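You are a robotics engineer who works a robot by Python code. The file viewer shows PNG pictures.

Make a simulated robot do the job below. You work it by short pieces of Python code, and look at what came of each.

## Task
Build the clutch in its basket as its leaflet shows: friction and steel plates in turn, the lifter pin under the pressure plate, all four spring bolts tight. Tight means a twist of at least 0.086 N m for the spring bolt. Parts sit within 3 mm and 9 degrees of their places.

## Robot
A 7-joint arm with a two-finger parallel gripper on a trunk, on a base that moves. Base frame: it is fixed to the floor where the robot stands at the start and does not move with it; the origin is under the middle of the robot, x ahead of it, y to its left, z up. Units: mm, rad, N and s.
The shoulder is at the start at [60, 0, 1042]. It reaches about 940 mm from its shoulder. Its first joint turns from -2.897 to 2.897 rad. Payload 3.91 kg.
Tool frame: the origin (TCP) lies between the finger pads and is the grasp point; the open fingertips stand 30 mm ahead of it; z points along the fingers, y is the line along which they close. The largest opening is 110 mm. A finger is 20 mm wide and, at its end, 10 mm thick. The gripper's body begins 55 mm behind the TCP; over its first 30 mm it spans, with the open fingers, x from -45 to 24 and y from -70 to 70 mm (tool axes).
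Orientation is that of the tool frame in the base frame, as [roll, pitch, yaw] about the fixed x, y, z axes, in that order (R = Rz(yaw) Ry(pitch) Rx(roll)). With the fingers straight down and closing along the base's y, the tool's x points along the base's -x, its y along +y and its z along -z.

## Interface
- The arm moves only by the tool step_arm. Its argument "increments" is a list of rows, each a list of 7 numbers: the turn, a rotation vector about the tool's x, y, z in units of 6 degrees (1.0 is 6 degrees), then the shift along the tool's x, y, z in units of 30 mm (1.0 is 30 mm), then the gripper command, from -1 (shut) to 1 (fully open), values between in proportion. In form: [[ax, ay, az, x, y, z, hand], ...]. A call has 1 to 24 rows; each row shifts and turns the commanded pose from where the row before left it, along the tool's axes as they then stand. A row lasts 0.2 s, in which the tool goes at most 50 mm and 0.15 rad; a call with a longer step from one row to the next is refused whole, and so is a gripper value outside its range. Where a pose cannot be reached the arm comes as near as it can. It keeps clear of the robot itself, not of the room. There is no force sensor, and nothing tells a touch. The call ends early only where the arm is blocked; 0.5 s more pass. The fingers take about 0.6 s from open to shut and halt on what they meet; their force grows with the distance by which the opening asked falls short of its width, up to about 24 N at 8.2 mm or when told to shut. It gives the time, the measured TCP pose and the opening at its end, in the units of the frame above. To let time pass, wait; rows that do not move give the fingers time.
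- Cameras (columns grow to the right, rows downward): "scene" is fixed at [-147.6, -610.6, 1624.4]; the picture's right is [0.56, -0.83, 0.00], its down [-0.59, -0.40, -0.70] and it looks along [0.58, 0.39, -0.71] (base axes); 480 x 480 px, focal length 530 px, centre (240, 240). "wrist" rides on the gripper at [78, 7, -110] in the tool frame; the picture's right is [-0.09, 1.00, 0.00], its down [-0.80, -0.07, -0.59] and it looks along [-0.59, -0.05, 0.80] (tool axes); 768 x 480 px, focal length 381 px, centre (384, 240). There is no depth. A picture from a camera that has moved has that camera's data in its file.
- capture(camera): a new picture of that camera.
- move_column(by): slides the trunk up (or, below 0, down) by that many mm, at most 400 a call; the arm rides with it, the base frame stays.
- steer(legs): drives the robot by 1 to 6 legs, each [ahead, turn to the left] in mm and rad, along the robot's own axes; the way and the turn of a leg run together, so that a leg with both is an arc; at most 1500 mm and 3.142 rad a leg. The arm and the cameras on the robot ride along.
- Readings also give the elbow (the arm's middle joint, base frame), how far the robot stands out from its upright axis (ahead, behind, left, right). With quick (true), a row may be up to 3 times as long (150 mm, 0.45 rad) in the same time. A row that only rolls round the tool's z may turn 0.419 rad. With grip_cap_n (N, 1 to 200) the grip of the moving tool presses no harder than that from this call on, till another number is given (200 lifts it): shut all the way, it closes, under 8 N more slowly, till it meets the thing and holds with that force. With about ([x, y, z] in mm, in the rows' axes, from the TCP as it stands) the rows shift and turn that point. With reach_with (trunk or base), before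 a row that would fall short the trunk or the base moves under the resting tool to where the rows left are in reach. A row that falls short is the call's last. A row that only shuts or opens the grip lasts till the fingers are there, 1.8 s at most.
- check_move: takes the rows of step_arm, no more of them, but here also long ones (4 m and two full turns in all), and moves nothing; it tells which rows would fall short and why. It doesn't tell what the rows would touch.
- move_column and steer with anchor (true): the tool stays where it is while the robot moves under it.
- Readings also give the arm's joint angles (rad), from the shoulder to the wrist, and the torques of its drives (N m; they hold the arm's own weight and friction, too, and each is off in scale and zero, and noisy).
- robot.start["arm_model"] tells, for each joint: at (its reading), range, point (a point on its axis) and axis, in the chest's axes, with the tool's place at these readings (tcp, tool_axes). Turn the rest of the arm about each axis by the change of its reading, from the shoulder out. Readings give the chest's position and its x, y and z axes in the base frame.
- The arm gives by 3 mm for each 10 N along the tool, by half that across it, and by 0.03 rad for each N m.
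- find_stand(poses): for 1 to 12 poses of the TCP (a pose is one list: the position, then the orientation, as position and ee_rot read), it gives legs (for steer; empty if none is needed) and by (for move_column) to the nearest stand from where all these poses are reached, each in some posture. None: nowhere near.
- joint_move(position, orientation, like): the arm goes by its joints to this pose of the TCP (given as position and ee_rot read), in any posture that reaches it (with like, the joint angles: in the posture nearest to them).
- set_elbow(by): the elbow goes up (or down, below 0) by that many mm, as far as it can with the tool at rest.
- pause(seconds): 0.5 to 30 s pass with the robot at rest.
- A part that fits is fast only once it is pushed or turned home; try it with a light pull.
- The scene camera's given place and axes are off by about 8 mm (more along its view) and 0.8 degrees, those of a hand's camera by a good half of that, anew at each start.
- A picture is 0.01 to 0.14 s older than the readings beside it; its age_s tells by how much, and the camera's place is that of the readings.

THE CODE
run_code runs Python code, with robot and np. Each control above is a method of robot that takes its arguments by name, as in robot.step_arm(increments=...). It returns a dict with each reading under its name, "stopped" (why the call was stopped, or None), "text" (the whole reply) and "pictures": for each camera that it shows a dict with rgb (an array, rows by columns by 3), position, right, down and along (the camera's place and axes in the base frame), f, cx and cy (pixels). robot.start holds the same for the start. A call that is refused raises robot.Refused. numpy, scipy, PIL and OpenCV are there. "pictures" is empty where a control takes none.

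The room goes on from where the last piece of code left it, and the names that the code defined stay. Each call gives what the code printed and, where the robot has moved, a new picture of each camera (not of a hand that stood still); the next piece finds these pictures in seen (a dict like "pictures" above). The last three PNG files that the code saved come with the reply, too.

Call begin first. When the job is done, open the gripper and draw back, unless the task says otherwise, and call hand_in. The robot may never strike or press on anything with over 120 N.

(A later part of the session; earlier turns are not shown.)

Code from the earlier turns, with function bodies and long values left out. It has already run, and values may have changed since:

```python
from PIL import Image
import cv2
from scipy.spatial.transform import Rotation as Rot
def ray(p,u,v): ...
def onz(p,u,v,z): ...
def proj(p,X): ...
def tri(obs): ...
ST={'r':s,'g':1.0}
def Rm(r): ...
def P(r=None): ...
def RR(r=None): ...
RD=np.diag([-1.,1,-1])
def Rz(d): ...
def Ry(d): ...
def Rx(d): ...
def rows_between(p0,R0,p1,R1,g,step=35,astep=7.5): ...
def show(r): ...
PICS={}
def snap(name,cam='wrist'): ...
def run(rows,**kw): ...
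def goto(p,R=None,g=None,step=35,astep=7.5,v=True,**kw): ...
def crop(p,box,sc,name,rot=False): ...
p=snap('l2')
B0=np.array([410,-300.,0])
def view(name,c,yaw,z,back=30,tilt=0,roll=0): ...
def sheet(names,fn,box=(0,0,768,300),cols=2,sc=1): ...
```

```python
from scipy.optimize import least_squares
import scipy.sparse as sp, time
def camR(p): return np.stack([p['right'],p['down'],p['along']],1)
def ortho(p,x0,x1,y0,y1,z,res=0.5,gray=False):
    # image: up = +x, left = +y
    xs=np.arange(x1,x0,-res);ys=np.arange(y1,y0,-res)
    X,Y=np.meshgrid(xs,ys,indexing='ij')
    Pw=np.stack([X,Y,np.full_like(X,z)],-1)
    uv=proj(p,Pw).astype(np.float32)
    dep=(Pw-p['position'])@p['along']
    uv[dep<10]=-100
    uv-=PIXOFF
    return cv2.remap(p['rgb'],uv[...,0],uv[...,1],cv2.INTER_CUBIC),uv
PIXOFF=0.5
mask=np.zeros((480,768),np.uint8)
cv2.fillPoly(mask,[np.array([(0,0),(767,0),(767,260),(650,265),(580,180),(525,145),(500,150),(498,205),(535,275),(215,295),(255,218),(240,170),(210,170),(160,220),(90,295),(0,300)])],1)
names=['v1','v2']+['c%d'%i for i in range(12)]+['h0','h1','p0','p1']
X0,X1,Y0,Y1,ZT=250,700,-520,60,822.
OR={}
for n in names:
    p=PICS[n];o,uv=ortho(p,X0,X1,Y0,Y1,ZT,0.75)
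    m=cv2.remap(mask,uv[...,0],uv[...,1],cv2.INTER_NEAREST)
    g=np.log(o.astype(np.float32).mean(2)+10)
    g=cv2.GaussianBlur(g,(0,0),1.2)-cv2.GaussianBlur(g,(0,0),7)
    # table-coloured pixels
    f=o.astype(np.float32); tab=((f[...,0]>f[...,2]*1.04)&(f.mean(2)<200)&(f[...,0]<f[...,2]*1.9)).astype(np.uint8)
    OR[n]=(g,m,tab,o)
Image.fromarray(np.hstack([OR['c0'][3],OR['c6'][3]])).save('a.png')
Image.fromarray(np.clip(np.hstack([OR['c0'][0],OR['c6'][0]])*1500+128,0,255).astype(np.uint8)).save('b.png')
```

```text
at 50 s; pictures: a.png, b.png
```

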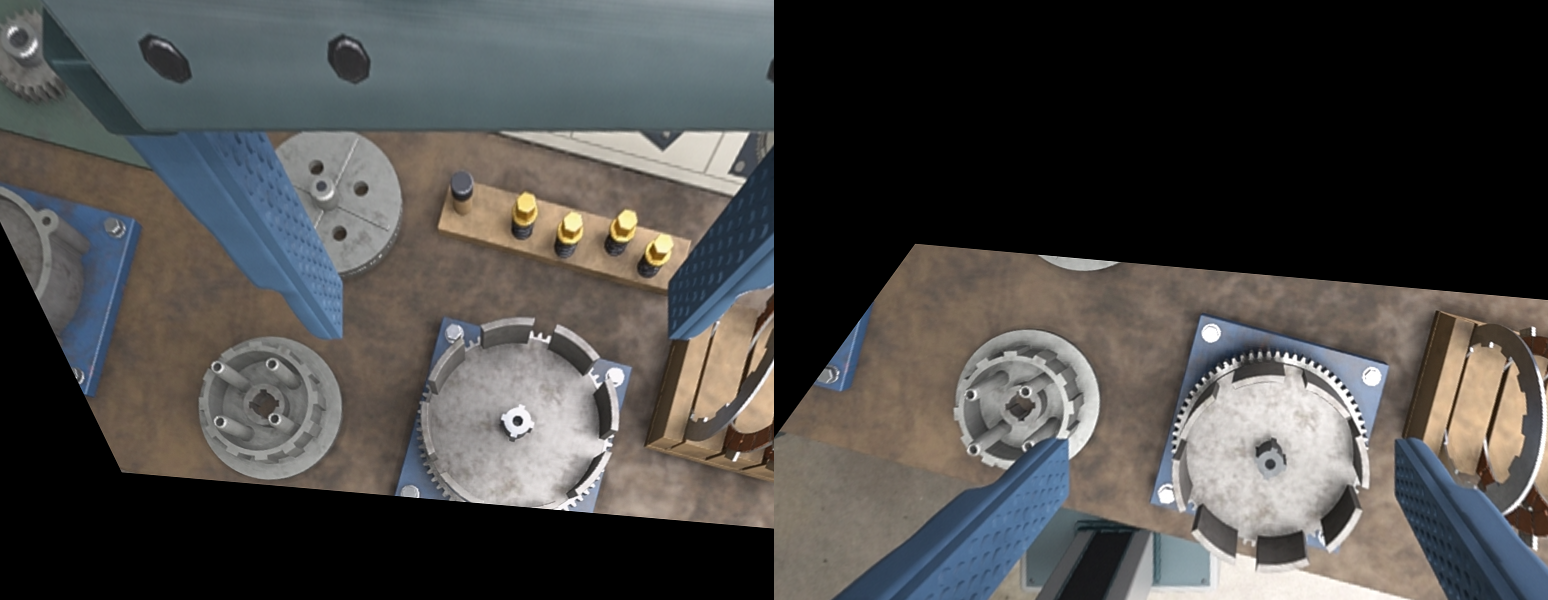

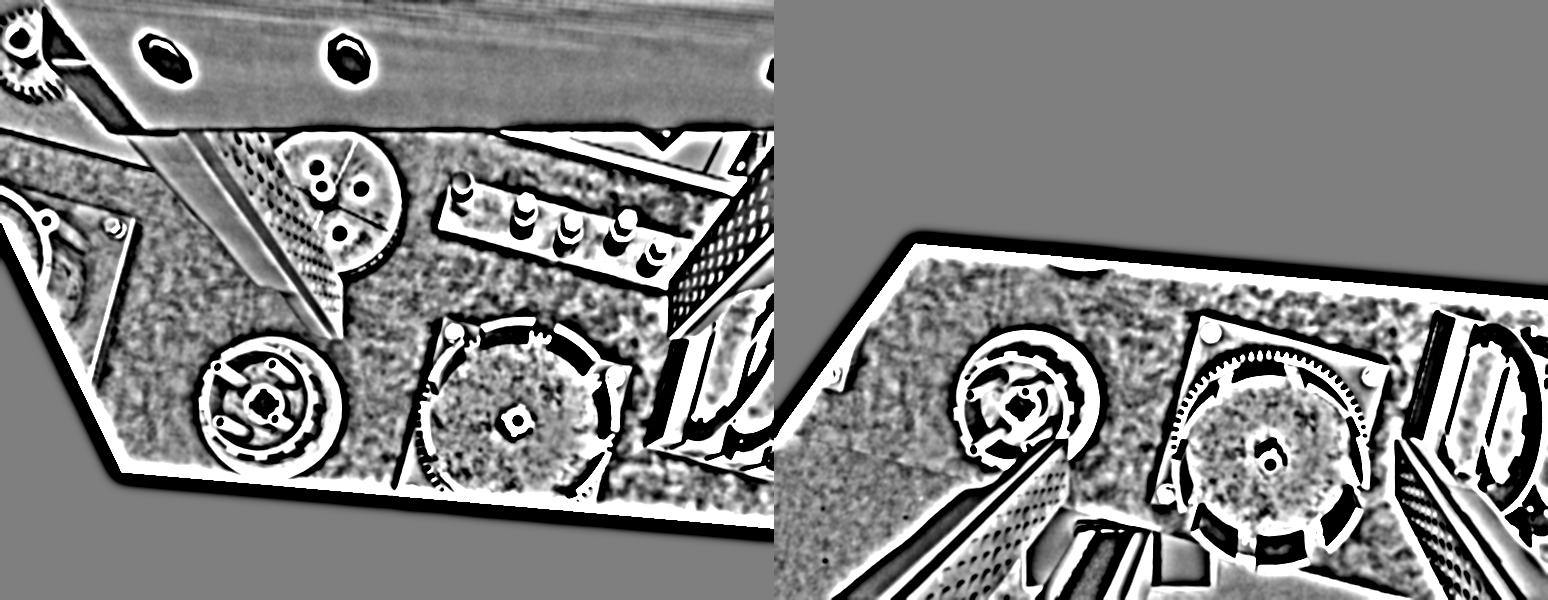

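```python
RAW={n:dict(PICS[n]) for n in PICS}
def corr(p,x,e=None):
    R=camR(p);q=dict(p)
    pos=p['position']+R@x[:3];R2=R@Rot.from_rotvec(x[3:6]*1e-3).as_matrix()
    if e is not None:
        pos=pos+e[:3];R2=Rot.from_rotvec(e[3:]*1e-3).as_matrix()@R2
    q['position']=pos;q['right'],q['down'],q['along']=R2.T
    if len(x)>6: q['f']=p['f']*(1+x[6]*1e-3)
    return q
def getmatches(cams,ZT,sr=14):
    OR={};res=0.75
    for n in names:
        p=cams[n];o,uv=ortho(p,X0,X1,Y0,Y1,ZT,res)
        m=cv2.remap(mask,uv[...,0],uv[...,1],cv2.INTER_NEAREST)
        g=np.log(o.astype(np.float32).mean(2)+10)
        g=np.clip(cv2.GaussianBlur(g,(0,0),1.2)-cv2.GaussianBlur(g,(0,0),5),-.07,.07)
        f=o.astype(np.float32); tab=((f[...,0]>f[...,2]*1.02)&(f.mean(2)<200)&(f[...,0]<f[...,2]*1.9)).astype(np.uint8)
        ok=cv2.erode(m*tab,np.ones((49,49),np.uint8))
        OR[n]=(g,ok)
    M=[];h=20
    H,Wd=g.shape
    for i,a in enumerate(names):
        for j,b in enumerate(names):
            if j<=i: continue
            for r0 in range(40,H-40,20):
                for c0 in range(40,Wd-40,20):
                    if not(OR[a][1][r0,c0] and OR[b][1][r0,c0]): continue
                    t=OR[a][0][r0-h:r0+h+1,c0-h:c0+h+1];w=OR[b][0][r0-h-sr:r0+h+sr+1,c0-h-sr:c0+h+sr+1]
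                    cc=cv2.matchTemplate(w,t,cv2.TM_CCOEFF_NORMED)
                    _,mx,_,(lx,ly)=cv2.minMaxLoc(cc)
                    if mx<0.65 or lx in(0,2*sr) or ly in (0,2*sr): continue
                    dx=0.5*(cc[ly,lx-1]-cc[ly,lx+1])/(cc[ly,lx-1]-2*mx+cc[ly,lx+1]);dy=0.5*(cc[ly-1,lx]-cc[ly+1,lx])/(cc[ly-1,lx]-2*mx+cc[ly+1,lx])
                    A=np.array([X1-r0*res,Y1-c0*res,ZT]);B=np.array([X1-(r0+ly+dy-sr)*res,Y1-(c0+lx+dx-sr)*res,ZT])
                    M.append((i,j,*proj(cams[a],A),*proj(cams[b],B)))
    return np.array(M)
def fit(M,usef=False,sp_=0.3,sr_=1.5):
    I=M[:,0].astype(int);J=M[:,1].astype(int);N=len(names)
    def bp(cs,I,uv,z):
        pos=np.array([c['position'] for c in cs])[I];R=np.array([camR(c) for c in cs])[I];f=cs[0]['f']
        d=np.einsum('nij,nj->ni',R,np.c_[(uv-[384,240])/f,np.ones(len(uv))])
        return (pos+d*((z-pos[:,2])/d[:,2])[:,None])[:,:2]
    def res(x):
        e=x[8:].reshape(N,6);xx=x[:7].copy()
        cs=[corr(RAW[n],xx,e[k]) for k,n in enumerate(names)]
        r=(bp(cs,I,M[:,2:4],x[7])-bp(cs,J,M[:,4:6],x[7])).ravel()/0.6
        r=np.sign(r)*np.sqrt(np.log1p(r*r))
        return np.r_[r,(e[:,:3]/sp_).ravel(),(e[:,3:]/sr_).ravel(),x[:3]/6,x[3:6]/10,x[6]/(10 if usef else .01)]
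    x=np.zeros(8+6*N);x[7]=822
    o=least_squares(res,x)
    C=np.linalg.inv(o.jac.T@o.jac)
    print('mount',o.x[:8],'sd',np.sqrt(np.diag(C))[:8],'med',np.median(np.abs(o.fun[:2*len(M)]))*.6)
    return o.x
M=getmatches(RAW,822.);print(len(M),np.bincount(np.r_[M[:,0],M[:,1]].astype(int)))
x=fit(M)
cams={n:corr(RAW[n],x[:7]) for n in names}
M=getmatches(cams,x[7],6);print(len(M))
x=fit(M);print(x[8:].reshape(-1,6))
x2=fit(M,True)
```

```text
1616 [427 216 317 215 211 177 108  36  94 156 194 228 142 230 118  85 126 152]
mount [  4.68   0.55   1.01  -4.56   1.57   3.39   0.   819.74] sd [0.22 0.45 0.65 0.69 0.86 1.05 0.01 0.64] med 0.08768099531733252
2223
mount [  4.58   0.46   1.13  -4.72   1.92   3.2    0.   819.68] sd [0.19 0.41 0.62 0.59 0.8  0.99 0.01 0.62] med 0.08404451255047875
[[ 0.76 -0.63 -0.8  -1.92  1.1  -1.45]
 [ 0.01 -0.23  0.33  1.38 -0.46 -0.62]
 [ 0.07  0.27  0.04 -0.04 -0.13  0.91]
 [ 0.    0.48 -0.22  2.69  0.44  1.04]
 [ 0.06 -0.12  0.23 -1.74 -0.61  0.37]
 [-0.1  -0.07  0.05 -0.76  0.54 -0.42]
 [-0.09  0.41  0.23  0.89  0.09  0.89]
 [ 0.47  0.16  0.57 -0.64 -2.73 -0.48]
 [-0.04 -0.57  0.23 -1.19  0.7  -0.11]
 [-0.42 -0.18 -0.28 -1.11  2.36  1.24]
 [-0.53  0.14 -0.12  0.4   2.46  0.81]
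 [-0.53  0.22  0.01  0.56 -0.77  0.08]
 [ 0.77  0.54 -1.16  0.62 -0.18  0.57]
 [-0.12 -0.11  0.82 -1.79 -0.58 -0.14]
 [-0.32  0.09  0.28  1.13  0.41 -1.26]
 [-0.12 -0.    0.2  -2.57  0.21  0.52]
 [ 0.05 -0.33 -0.29 -1.55  0.2   0.41]
 [ 0.07 -0.06 -0.12  0.04 -0.39 -1.21]]
mount [  4.58   0.32   0.79  -4.87   1.94   3.19   1.76 819.63] sd [0.19 0.42 0.65 0.6  0.8  0.99 1.06 0.62] med 0.08442799104705563
at 50 s; pictures: none, as the robot has not moved
```

```python
XM=x[:6].copy();E=x[8:].reshape(-1,6)
for n in RAW: PICS[n]=corr(RAW[n],XM,E[names.index(n)] if n in names else None)
def snap(name,cam='wrist'):
    r=robot.capture(camera=cam); p=dict(r['pictures'][cam])
    p['tp']=P(r) if 'position' in r else P(); p['tR']=RR(r) if 'ee_rot' in r else RR()
    if cam=='wrist': RAW[name]=p; p=corr(p,XM)
    PICS[name]=p; return p
from PIL import ImageDraw
def zoom(p,c,half,sc,marks=None,gamma=1,lines=None):
    # crop about pixel c with tick labels
    x0,y0=int(c[0]-half[0]),int(c[1]-half[1])
    a=p['rgb']
    if gamma!=1: a=(255*(a/255.)**gamma).astype(np.uint8)
    im=Image.fromarray(a).crop((x0,y0,x0+2*half[0],y0+2*half[1])).resize((2*half[0]*sc,2*half[1]*sc),Image.BICUBIC)
    d=ImageDraw.Draw(im)
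    for u in range((x0//10+1)*10,x0+2*half[0],10):
        d.line([((u-x0)*sc,0),((u-x0)*sc,6)],fill='yellow');d.text(((u-x0)*sc-8,7),str(u),fill='yellow')
    for v in range((y0//10+1)*10,y0+2*half[1],10):
        d.line([(0,(v-y0)*sc),(6,(v-y0)*sc)],fill='yellow');d.text((8,(v-y0)*sc-5),str(v),fill='yellow')
    if marks is not None:
        for u,v in proj(p,np.array(marks)).reshape(-1,2):
            X,Y=(u-x0)*sc,(v-y0)*sc;d.ellipse([X-1.5,Y-1.5,X+1.5,Y+1.5],fill='red')
    if lines is not None:
        for k,L in enumerate(lines):
            q=(proj(p,np.array(L))-[x0,y0])*sc
            d.line([tuple(t) for t in q],fill=['red','lime','cyan','magenta','orange'][k%5],width=1)
    return im
def tile(ims,fn,cols=2):
    w=max(i.width for i in ims);h=max(i.height for i in ims);rows=(len(ims)+cols-1)//cols
    o=Image.new('RGB',(w*cols,h*rows))
    for i,m in enumerate(ims): o.paste(m,((i%cols)*w,(i//cols)*h))
    o.save(fn)
def blob(p,u,v,r,dark=True):
    g=p['rgb'].astype(float).mean(2)
    for it in range(4):
        yy,xx=np.mgrid[int(v-r-2):int(v+r+3),int(u-r-2):int(u+r+3)]
        w=g[yy,xx];m=np.hypot(xx+.5-u,yy+.5-v)<=r
        w=(-w if dark else w);lo,hi=np.percentile(w[m],[15,90]);t=np.clip((w-(lo+.3*(hi-lo)))/(.3*(hi-lo)),0,1)*m
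        u=(t*(xx+.5)).sum()/t.sum();v=(t*(yy+.5)).sum()/t.sum()
    return u,v
obs=[(PICS[n],*blob(PICS[n],u,v,r)) for n,u,v,r in [('c0',349,95,7),('c2',427,117,7),('c3',326,129,7),('c5',367,189,6),('c6',403,183,6),('c7',355,172,6),('c8',339,154,6),('c9',343,177,5),('c10',325,147,8),('c11',313,130,7),('v2',342,78,8),('h0',37,163,9)]]
print(tri(obs))
tile([zoom(PICS['c10'],(325,130),(135,130),5)],'a.png',1)
tile([zoom(PICS['h0'],(376,130),(90,90),7)],'b.png',1)
tile([zoom(PICS['c11'],(610,140),(110,90),6)],'c.png',1)
```

```text
(array([ 374.67, -317.36,  869.3 ]), [array([ 0.1, -0.1]), array([-0.2,  0.1]), array([-0.1, -0.1]), array([ 0.2, -0.2]), array([ 0.2, -0.2]), array([-0.4, -0.1]), array([ 0.1, -0.5]), array([-0.1, -0.3]), array([0.4, 0. ]), array([-0.4,  0. ]), array([-0.1,  0.6]), array([-0.2,  0.4])])
at 50 s; pictures: a.png, b.png, c.png
```

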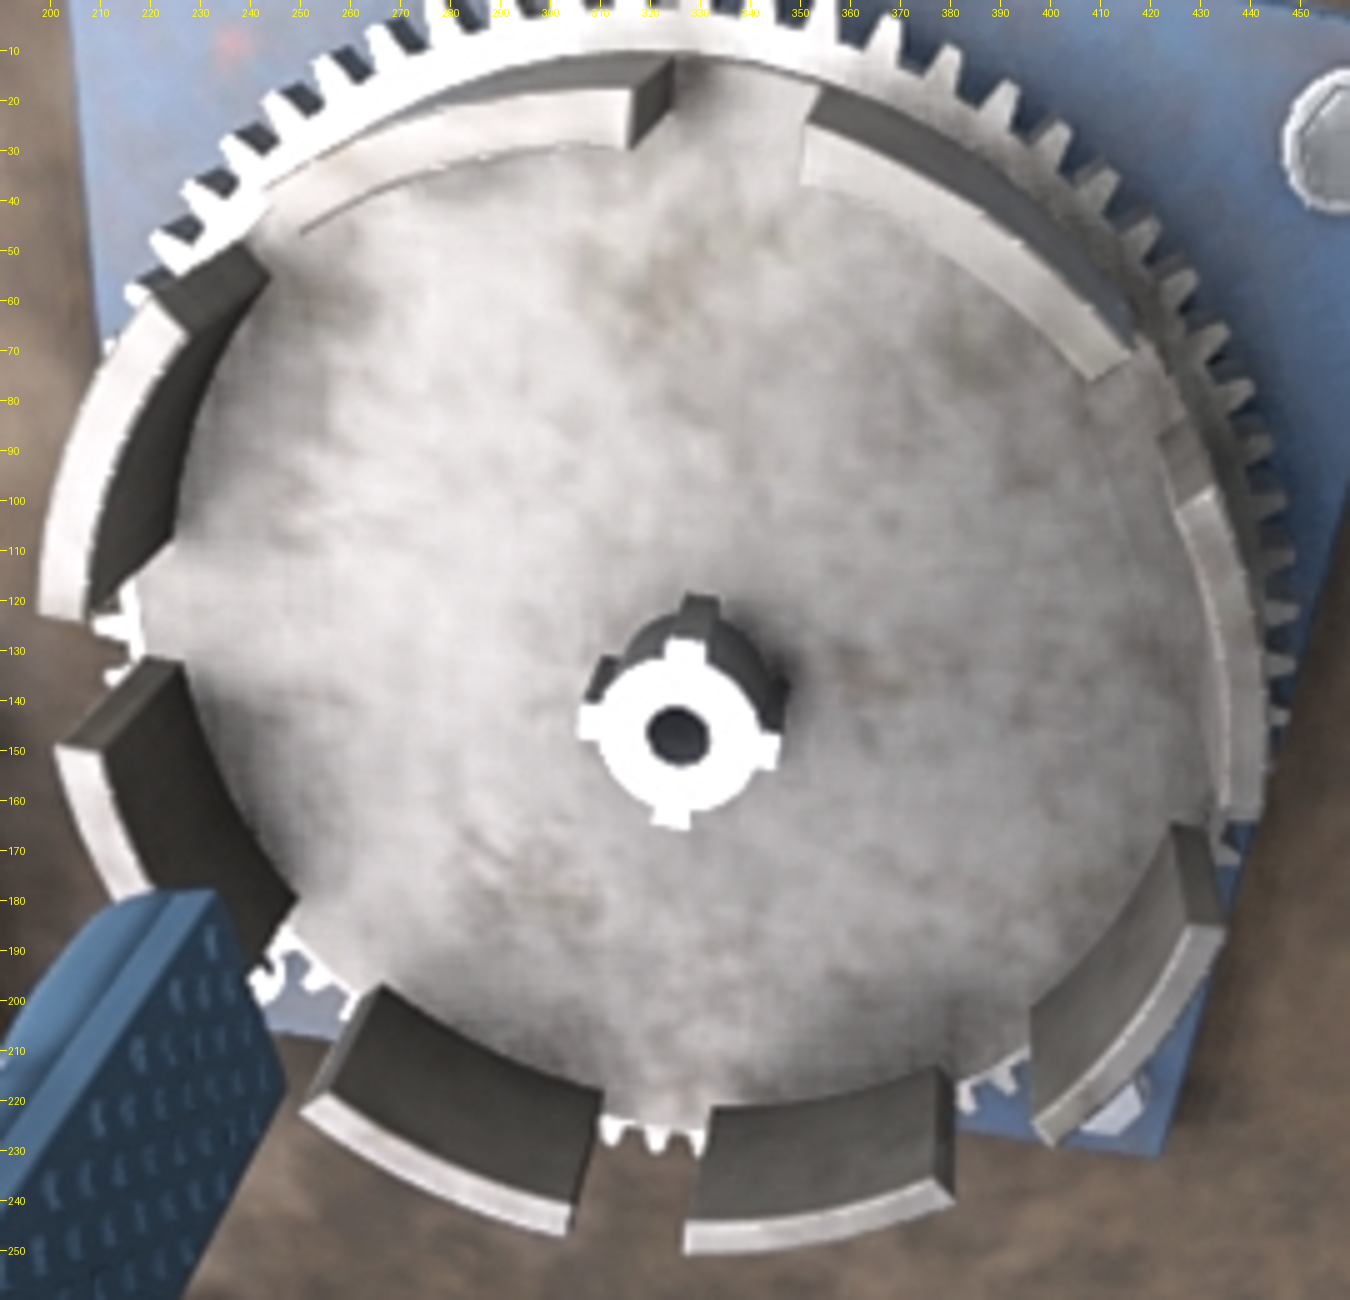

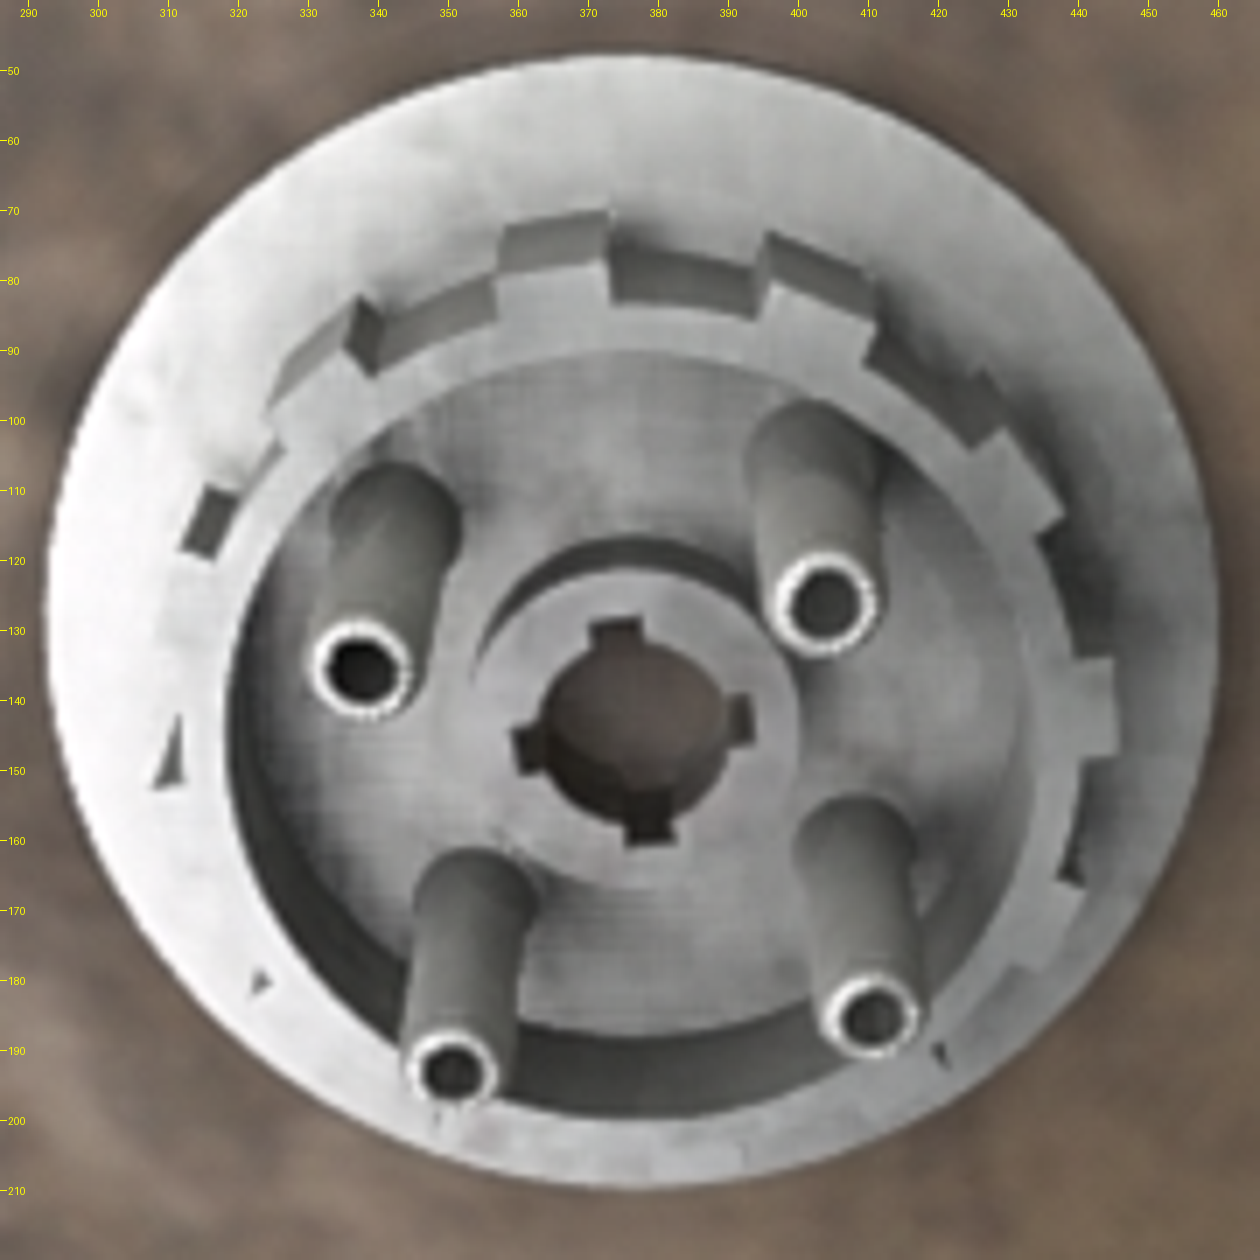

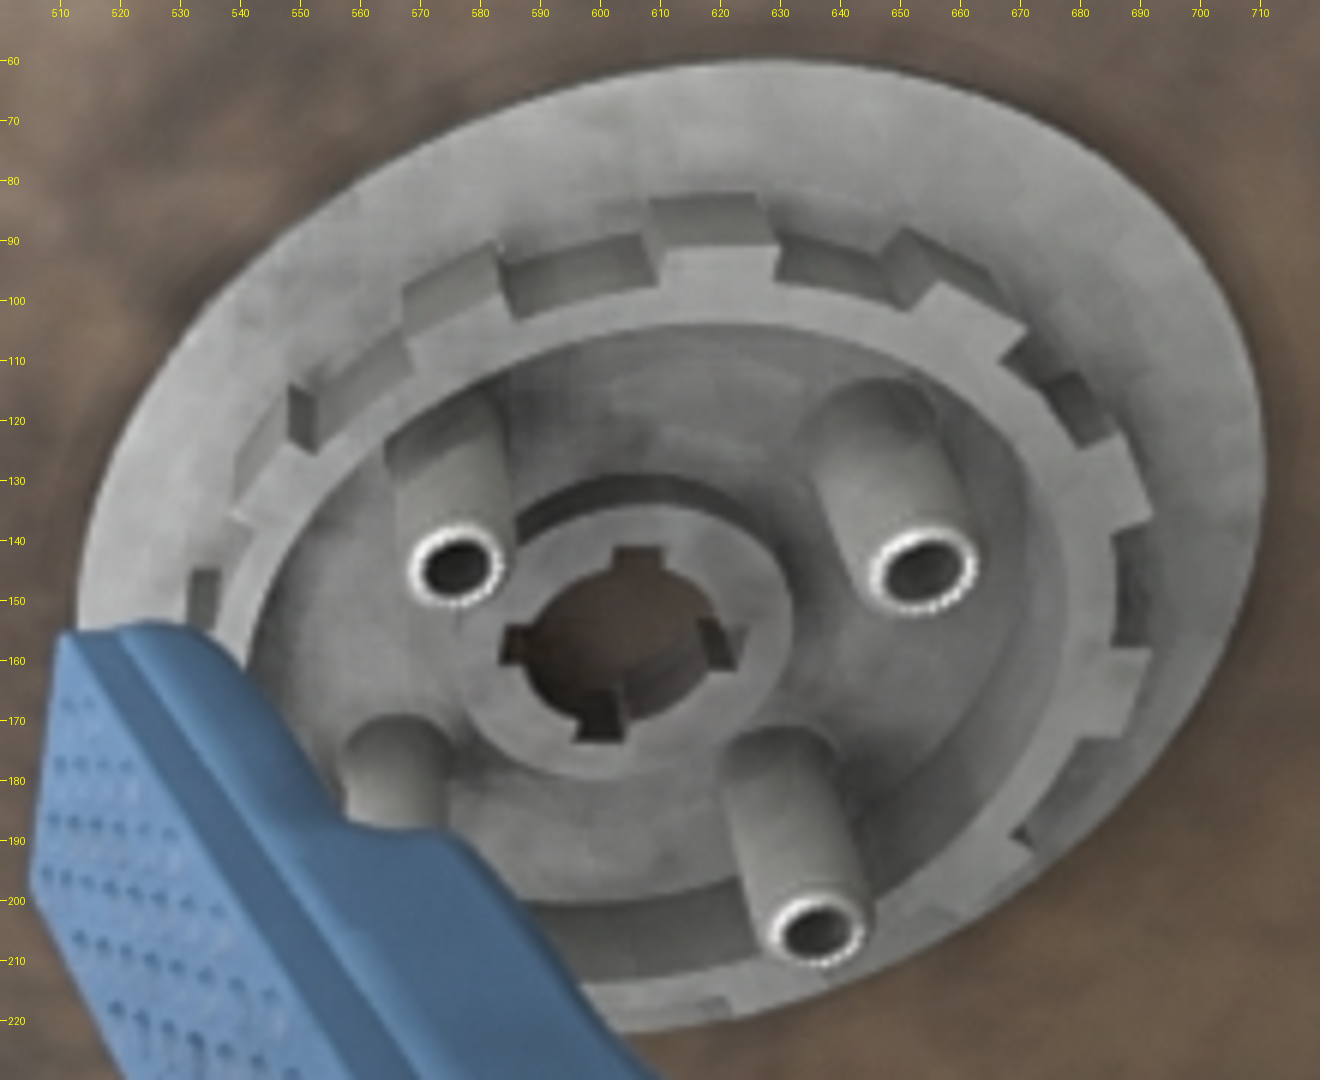

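```python
h0=lambda X,Y:(PICS['h0'],286+X/7,40+Y/7)
c11=lambda X,Y:(PICS['c11'],500+X/6,50+Y/6)
c10=lambda X,Y:(PICS['c10'],190+X/5,Y/5)
posts=[]
for a in [[h0(360,670),c11(456,566)],[h0(825,603),c11(922,570)],[h0(872,1017),c11(816,931)]]:
    X,_=tri(a);posts.append(X)
posts.append(onz(*h0(451,1074),posts[0][2]))
PP=[]
for X in posts:
    ob=[]
    for n in ['h0','h1','c0','v2','c10','c8']:
        u,v=proj(PICS[n],X)
        if mask[int(v),int(u)] and v>12: ob.append((PICS[n],*blob(PICS[n],u,v,5.5 if n in('h0','c10') else 4.5)))
    X,e=tri(ob);print(X,np.array(e).ravel());PP.append(X)
PP=np.array(PP);HC=PP.mean(0);print('hub',HC)
def pol(X,C): d=X-C;return np.array([np.hypot(d[0],d[1]),np.degrees(np.arctan2(d[1],d[0])),X[2]])
for X in PP: print(pol(X,HC))
for nm,a in [('toothtop',[h0(498,277),c11(662,252)]),('toothtop',[h0(607,260),c11(780,244)]),('toothbot',[h0(503,227),c11(650,200)]),('toothbot',[h0(610,210),c11(757,193)]),('key',[h0(589,622),c11(613,547)]),('key',[h0(641,617),c11(663,547)]),('root',[h0(611,303),c11(774,277)])]:
    X,e=tri(a);print(nm,pol(X,HC),np.array(e).ravel())
BC=np.array([374.67,-317.36,869.3])
for q in [(666,641),(706,641),(580,703),(580,738),(651,825),(690,829),(779,735),(776,770),(710,735),(647,735),(757,735)]: print('shaft',pol(onz(*c10(*q),869.3),BC))
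tile([zoom(PICS['c9'],(340,130),(110,110),6)],'a.png',1)
```

```text
[ 379.9  -156.65  856.14] [ 0.  -0.   0.5  0.1 -0.1  0.   0.8 -0.4 -0.1 -0.  -0.2 -0.2]
[ 378.03 -120.03  856.07] [ 0.1 -0.   0.7  0.2  0.1 -0.2  0.5 -0.1  0.  -0.3 -0.2 -0. ]
[ 414.65 -118.13  856.1 ] [ 0.1  0.1  0.6  0.2  0.  -0.2  0.3 -0.1  0.1 -0.3 -0.1 -0.1]
[ 416.45 -154.73  856.22] [ 0.   0.1  0.2  0.1 -0.  -0.   0.2  0.1 -0.1 -0.4]
hub [ 397.26 -137.38  856.13]
[  25.93 -132.02  856.14]
[ 25.9  137.94 856.07]
[ 25.95  47.91 856.1 ]
[ 25.87 -42.1  856.22]
toothtop [  41.21 -171.22  837.47] [ 0.   0.4  0.2 -0.4]
toothtop [ 41.88 176.59 839.12] [0. 0. 0. 0.]
toothbot [  42.04 -171.23  824.56] [ 0.   0.1  0.  -0.1]
toothbot [ 41.94 176.63 823.46] [ 0.  -0.1 -0.   0.1]
key [  10.38 -164.63  830.79] [ 0.   0.2  0.1 -0.1]
key [  9.96 169.63 829.89] [ 0. -0. -0.  0.]
root [ 39.17 176.29 840.23] [ 0.1 -0.4 -0.1  0.4]
shaft [ 10.24 177.54 869.3 ]
shaft [ 10.82 155.49 869.3 ]
shaft [  10.73 -115.26  869.3 ]
shaft [ 10.57 -94.37 869.3 ]
shaft [ 10.92 -27.56 869.3 ]
shaft [ 10.58  -5.12 869.3 ]
shaft [ 10.34  85.4  869.3 ]
shaft [ 10.48  63.52 869.3 ]
shaft [  3.11  87.24 869.3 ]
shaft [  3.5  -97.73 869.3 ]
shaft [  8.04  85.63 869.3 ]
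at 50 s; pictures: a.png
```

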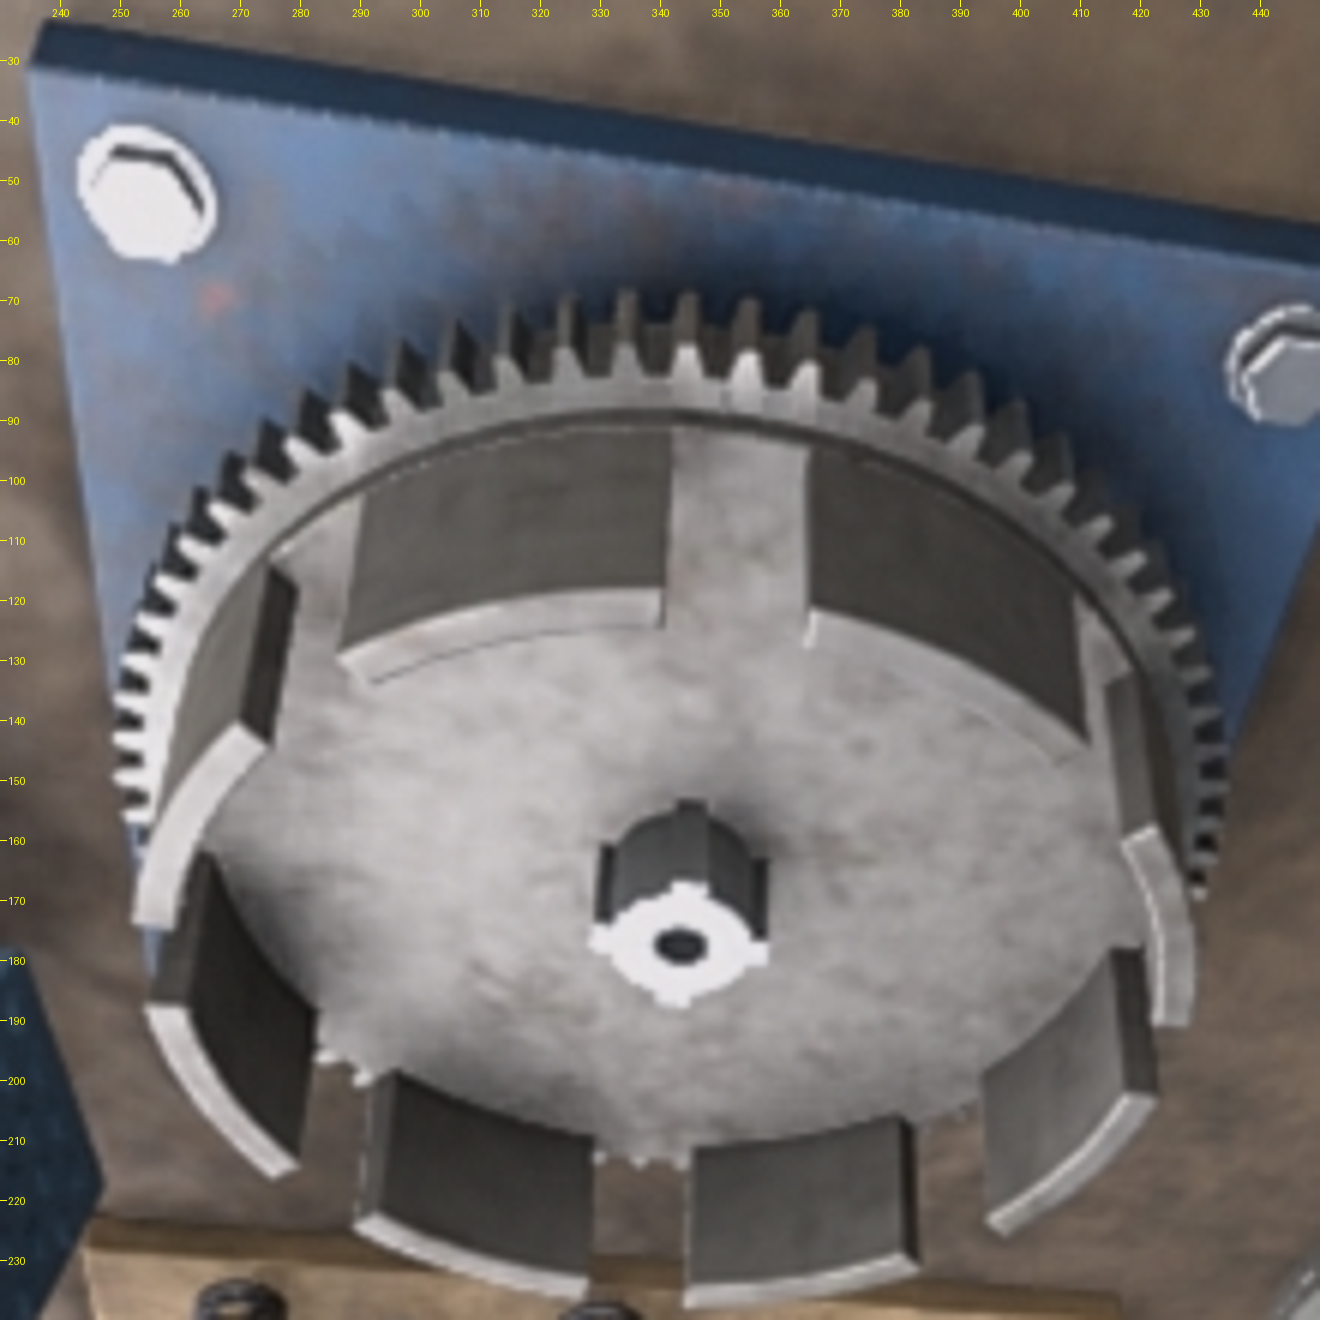

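```python
c9=lambda X,Y:(PICS['c9'],230+X/6,20+Y/6)
for nm,a in [('top o',[c10(631,89),c9(661,588)]),('top i',[c10(630,149),c9(662,628)]),('bot o',[c10(675,57),c9(671,427)]),('top o',[c10(808,125),c9(809,608)]),('top o',[c10(685,1252),c9(686,1306)]),('top o',[c10(567,1234),c9(586,1297)]),('bot i',[c10(711,1107),c9(693,1149)]),('bot i',[c10(603,1091),c9(594,1136)]),('top o',[c10(38,615),c9(134,921)]),('top o',[c10(56,745),c9(148,1008)]),('top i',[c10(101,752),c9(184,1009)]),('top o',[c10(1224,928),c9(1157,1098)]),('top o',[c10(1260,818),c9(1189,1025)]),('spl bot',[c10(687,594),c9(677,800)])]:
    X,e=tri(a);print(nm,pol(X,BC),np.array(e).ravel())
for z,pts in [(823.5,[(45,600),(640,53),(1218,600),(640,1190)]),(839,[(226,720),(640,350),(1033,740),(640,1118)]),(830.5,[(540,740),(730,720),(800,740),(640,567)])]:
    print([pol(onz(*h0(*q),z),HC) for q in pts])
goto([450,-300,1050],RD)
view('r0',[390,-480],0,1050,back=20)
view('r1',[390,-460],-90,1030,back=60,tilt=10)
view('r2',[390,-480],0,1040,back=140,tilt=20)
view('r3',[390,-480],60,1050,back=60,tilt=10)
sheet(['r0','r1','r2','r3'],'a.png',box=(150,0,650,300),sc=1.6)
```

```text
top o [ 60.29 171.81 880.05] [ 0.1 -0.  -0.1  0. ]
top i [ 56.05 171.95 880.62] [ 0.3 -0.  -0.3  0.1]
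bot o [ 60.03 171.49 855.09] [ 0. -0. -0.  0.]
top o [ 60.04 158.16 879.92] [-0.4  0.1  0.3 -0. ]
top o [ 60.2   -8.84 880.37] [ 0.  0. -0.  0.]
top o [ 59.82 -22.08 880.44] [ 0.2 -0.1 -0.2  0.1]
bot i [ 55.1   -8.26 857.  ] [ 0.  0. -0.  0.]
bot i [ 56.25 -22.6  855.3 ] [-0.  0. -0.  0.]
top o [  60.55 -111.46  879.93] [ 0.3 -0.1 -0.2  0.1]
top o [ 59.85 -99.42 881.31] [-0. -0. -0.  0.]
top i [ 56.03 -98.57 880.53] [-0.2  0.1  0.1 -0. ]
top o [ 59.42  68.65 880.83] [ 0.2  0.  -0.1  0. ]
top o [ 60.13  80.35 879.46] [ 0.1  0.  -0.1  0. ]
spl bot [ 10.42 174.52 855.92] [ 0.1 -0.  -0.1  0. ]
[array([  53.41, -105.15,  823.5 ]), array([ 53.63, 173.45, 823.5 ]), array([ 53.45,  94.36, 823.5 ]), array([ 53.62,  -5.18, 823.5 ])]
[array([  35.13, -102.34,  839.  ]), array([ 35.09, 172.88, 839.  ]), array([ 34.95,  88.56, 839.  ]), array([ 35.6 ,  -4.63, 839.  ])]
[array([  8.4 , -87.05, 830.5 ]), array([  8.8 ,  88.97, 830.5 ]), array([ 15.15,  79.97, 830.5 ]), array([ 14.6 , 171.39, 830.5 ])]
-> [452.0, -301.2, 1049.9] err [ 2.  -1.2 -0.1] [0.26 0.06 0.38] w 109.9 q [0.204, 0.407, -0.592, 1.7, 0.251, 1.114, -0.876]
-> [367.1, -479.9, 1050.7] err [-2.9  0.1  0.7] [ 0.09 -0.34 -0.32] w 109.9 q [0.62, 0.611, -0.602, 1.396, 0.356, 1.241, -1.248]
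-> [390.6, -400.2, 1029.5] err [ 0.6 -0.2 -0.5] [-0.31  0.48 -0.19] w 109.9 q [0.063, 0.6, -1.072, 1.747, 0.51, 0.979, 0.295]
-> [248.8, -480.5, 1038.8] err [-1.2 -0.5 -1.2] [-0.09 -0.11  0.06] w 109.9 q [0.887, 0.433, -0.574, 1.737, 0.665, 1.08, -1.749]
-> [360.6, -531.3, 1050.1] err [0.6  0.66 0.1 ] [ 0.35 -0.24  0.25] w 109.9 q [0.92, 0.749, -0.358, 1.091, 0.382, 1.461, -2.321]
at 64 s; pictures: scene, wrist, a.png
```

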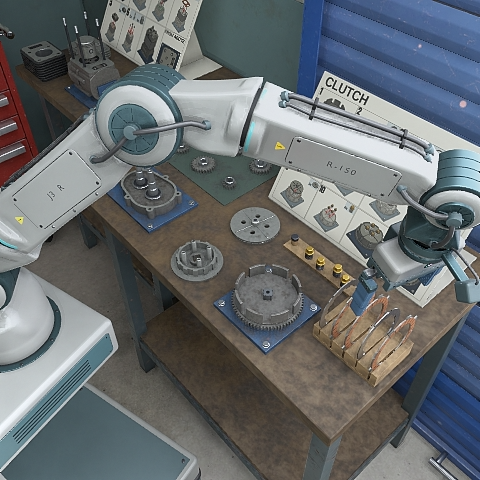

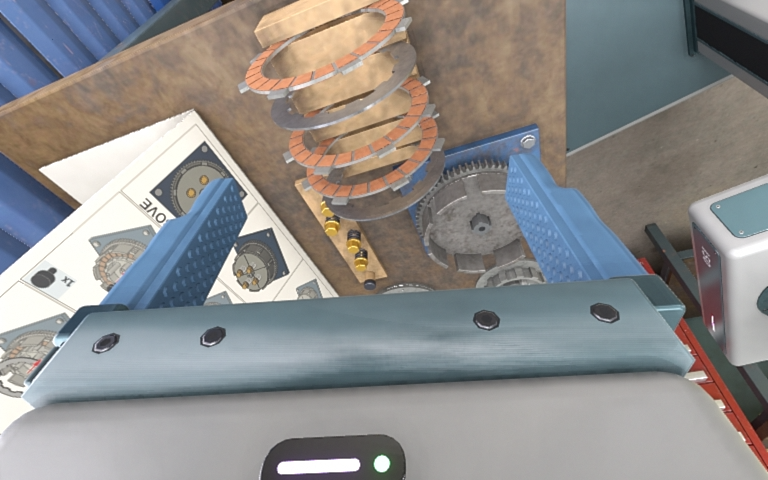

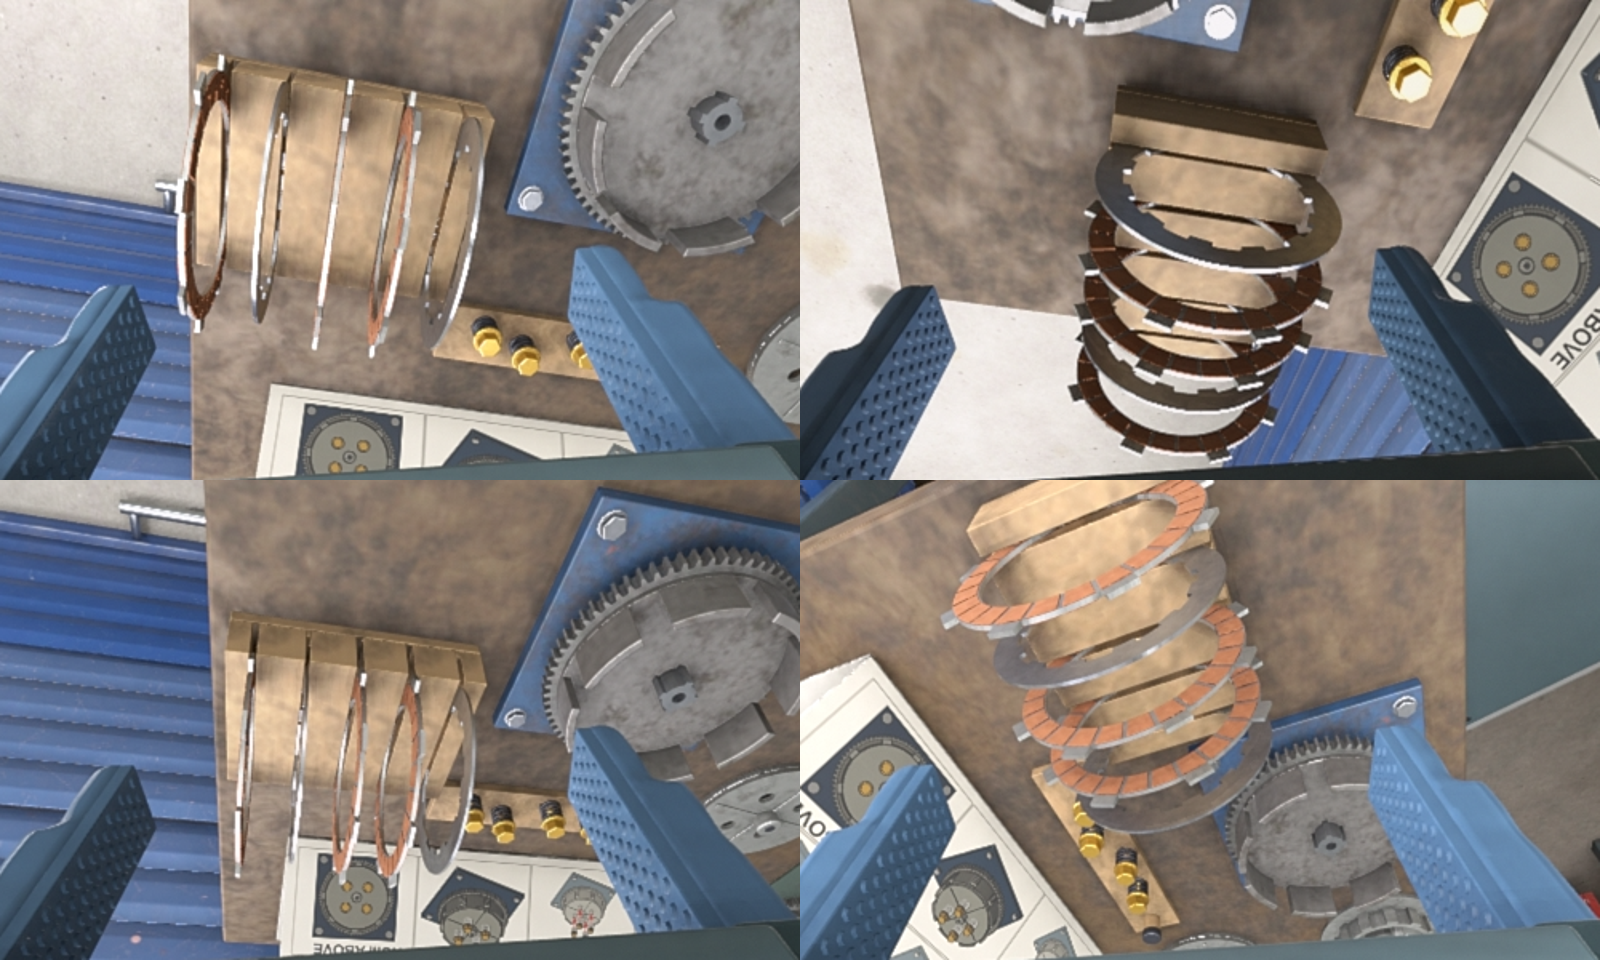

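```python
ZT=819.68;RES=0.75
MX0,MX1,MY0,MY1=180,700,-640,80
def feat(p,msk=None):
    o,uv=ortho(p,MX0,MX1,MY0,MY1,ZT,RES)
    m=cv2.remap(mask if msk is None else msk,uv[...,0],uv[...,1],cv2.INTER_NEAREST)
    g=np.log(o.astype(np.float32).mean(2)+10)
    g=np.clip(cv2.GaussianBlur(g,(0,0),1.2)-cv2.GaussianBlur(g,(0,0),5),-.07,.07)
    f=o.astype(np.float32); tab=((f[...,0]>f[...,2]*1.02)&(f.mean(2)<200)&(f[...,0]<f[...,2]*1.9)).astype(np.uint8)
    return g,m*tab
def build(ns):
    global MOS,MOK
    A=0;Wt=0
    for n in ns:
        g,ok=feat(PICS[n]);ok=cv2.erode(ok,np.ones((11,11),np.uint8)).astype(np.float32)
        A=A+g*ok;Wt=Wt+ok
    MOS=(A/np.maximum(Wt,1)).astype(np.float32);MOK=cv2.erode((Wt>0).astype(np.uint8),np.ones((31,31),np.uint8))
build(names)
def localize(p,sr=8,v=True,spos=0.6,srot=2.0):
    g,ok=feat(p);ok=cv2.erode(ok,np.ones((39,39),np.uint8));h=18;H,Wd=g.shape;X=[];U=[]
    for r0 in range(h+sr,H-h-sr-1,14):
        for c0 in range(h+sr,Wd-h-sr-1,14):
            if not(ok[r0,c0] and MOK[r0,c0]): continue
            cc=cv2.matchTemplate(MOS[r0-h-sr:r0+h+sr+1,c0-h-sr:c0+h+sr+1],g[r0-h:r0+h+1,c0-h:c0+h+1],cv2.TM_CCOEFF_NORMED)
            _,mx,_,(lx,ly)=cv2.minMaxLoc(cc)
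            if mx<0.65 or lx in(0,2*sr) or ly in (0,2*sr): continue
            dx=0.5*(cc[ly,lx-1]-cc[ly,lx+1])/(cc[ly,lx-1]-2*mx+cc[ly,lx+1]);dy=0.5*(cc[ly-1,lx]-cc[ly+1,lx])/(cc[ly-1,lx]-2*mx+cc[ly+1,lx])
            U.append(proj(p,[MX1-r0*RES,MY1-c0*RES,ZT]));X.append([MX1-(r0+ly+dy-sr)*RES,MY1-(c0+lx+dx-sr)*RES,ZT])
    if len(X)<6:
        if v: print('localize: few',len(X))
        return p
    X=np.array(X);U=np.array(U);z6=np.zeros(6)
    def res(e):
        r=(proj(corr(p,z6,e),X)-U).ravel()/0.4
        return np.r_[np.sign(r)*np.sqrt(np.log1p(r*r)),e[:3]/spos,e[3:]/srot]
    o=least_squares(res,z6);e=o.x;q=corr(p,z6,e)
    dR=Rot.from_rotvec(e[3:]*1e-3).as_matrix()
    q['tp']=q['position']+dR@(p['tp']-p['position']);q['tR']=dR@p['tR']
    if v: print('loc n',len(X),'dTCP',q['tp']-p['tp'],'drot(mrad)',e[3:],'med',round(np.median(np.abs(o.fun[:-6]))*.4,2))
    return q
def look(name,v=True,**kw):
    p=localize(snap(name),v=v,**kw);PICS[name]=p;return p
for n in ['r0','r1','r2','r3']: PICS[n]=localize(PICS[n])
def rel(d=(0,0,0),rv=(0,0,0),g=None,step=35,astep=7.5,hold=0,**kw):
    # base-frame increments on the commanded pose
    if g is not None: ST['g']=g
    R=RR();rows=rows_between(np.zeros(3),R,np.array(d,float),Rot.from_rotvec(rv,degrees=True).as_matrix()@R,ST['g'],step,astep)
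    rows+=[[0,0,0,0,0,0,ST['g']]]*hold
    return run(rows,**kw)
goto([380,-330,1050],RD)
goto([390,-137,960],RD)
for d in [(0,0,0),(0,0,0),(0.5,0,0),(0.5,0,0),(0,0.5,0),(0,0.5,0),(-1,0,0),(0,-1,0),(0,0,-10),(0,0,10)]:
    rel(d,hold=2);p=look('t',v=False);print(d,P(),p['tp'],np.degrees(Rot.from_matrix(RR()@RD.T).as_rotvec()),np.degrees(Rot.from_matrix(p['tR']@RD.T).as_rotvec()))
```

```text
loc n 81 dTCP [-0.68 -0.26  0.45] drot(mrad) [-0.39  1.59  2.3 ] med 0.09
loc n 131 dTCP [-0.7   0.26  0.63] drot(mrad) [-1.62  0.9  -1.74] med 0.1
loc n 143 dTCP [ 0.82  0.29 -1.21] drot(mrad) [0.12 0.96 1.2 ] med 0.12
loc n 125 dTCP [-0.98 -0.08  0.73] drot(mrad) [0.15 0.16 0.72] med 0.13
-> [380.5, -329.8, 1048.4] err [ 0.5  0.2 -1.6] [-0.21  0.11 -0.03] w 109.9 q [0.239, 0.328, -0.682, 1.827, 0.232, 1.065, -1.009]
-> [390.5, -136.0, 959.5] err [ 0.5  1.  -0.5] [-0.26  0.11 -0.09] w 109.9 q [-0.119, 0.204, -0.557, 2.267, 0.157, 0.707, -0.546]
(0, 0, 0) [ 389.3 -136.7  959.8] [ 388.75 -137.1   959.51] [-0.09  0.11 -0.09] [-0.17  0.09 -0.1 ]
(0, 0, 0) [ 389.3 -136.7  959.8] [ 388.77 -137.22  959.52] [-0.09  0.11 -0.09] [-0.14  0.1  -0.09]
(0.5, 0, 0) [ 391.4 -136.7  960.3] [ 391.04 -137.7   960.32] [-0.09  0.11 -0.09] [-0.14  0.06 -0.16]
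(0.5, 0, 0) [ 391.3 -136.8  960.3] [ 390.91 -137.83  960.35] [-0.09  0.11 -0.09] [-0.14  0.07 -0.16]
(0, 0.5, 0) [ 391.3 -136.8  960.3] [ 390.95 -137.82  960.32] [-0.09  0.11 -0.09] [-0.14  0.07 -0.16]
(0, 0.5, 0) [ 392.7 -135.8  959.2] [ 392.07 -136.42  959.67] [-0.09  0.11 -0.03] [-0.13  0.08 -0.01]
(-1, 0, 0) [ 390.3 -136.   960.6] [ 390.35 -137.11  960.44] [-0.09  0.11 -0.09] [-0.18  0.09 -0.16]
(0, -1, 0) [ 390.3 -136.   960.6] [ 390.32 -137.03  960.51] [-0.09  0.11 -0.09] [-0.21  0.1  -0.17]
(0, 0, -10) [ 389.4 -137.   950.1] [ 390.52 -137.23  949.45] [-0.09  0.11 -0.03] [-0.13  0.01 -0.02]
(0, 0, 10) [ 390.1 -136.7  960.4] [ 390.06 -137.57  960.33] [-0.21  0.11 -0.03] [-0.31  0.07 -0.05]
at 76 s; pictures: scene, wrist
```

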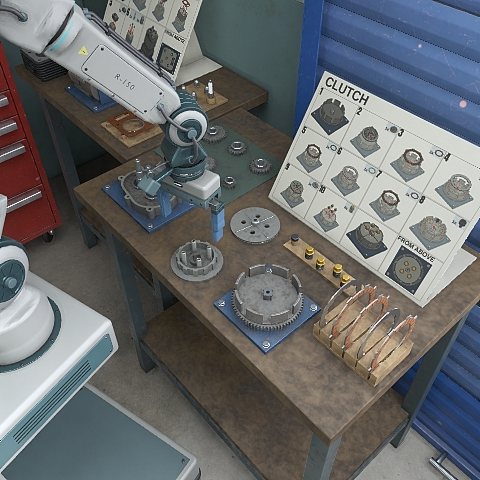

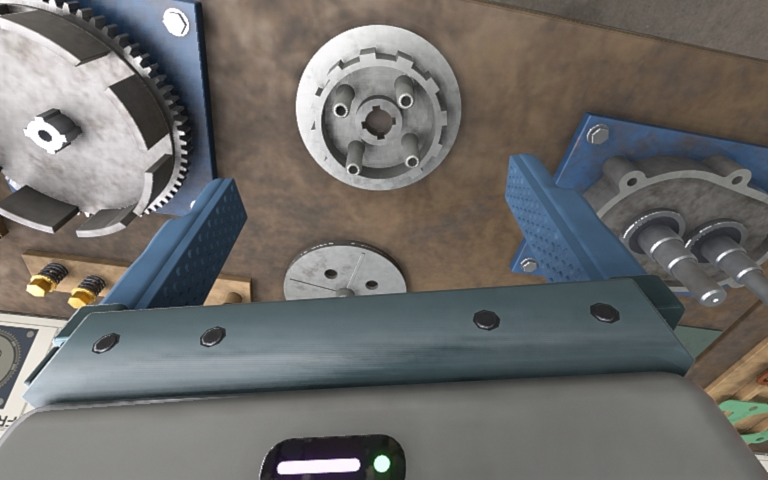

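```python
def G(w): return float(np.clip(w/55.-1,-1,1))
def grip(w,n=4,**kw):
    ST['g']=G(w); r=run([[0,0,0,0,0,0,ST['g']]]*n,**kw); return r['grip_width']
for w in (110,70,30,0):
    print(w,grip(w)); p=snap('g%d'%w)
def tcam(p):
    q=dict(p);R=p['tR'];q['position']=R.T@(p['position']-p['tp'])
    for k in('right','down','along'): q[k]=R.T@p[k]
    return q
print({k:v for k,v in tcam(p).items() if k in('position','right','down','along')})
tile([zoom(PICS['g110'],(580,220),(100,80),4),zoom(PICS['g70'],(530,220),(100,80),4),zoom(PICS['g30'],(390,230),(100,80),4),zoom(PICS['g0'],(380,230),(100,80),4)],'a.png')
```

```text
110 109.9
70 70.0
30 30.0
0 0.0
{'position': array([  77.49,   10.85, -109.64]), 'right': array([-0.09,  1.  , -0.01]), 'down': array([-0.8 , -0.07, -0.6 ]), 'along': array([-0.6 , -0.05,  0.8 ])}
at 81 s; pictures: scene, wrist, a.png
```

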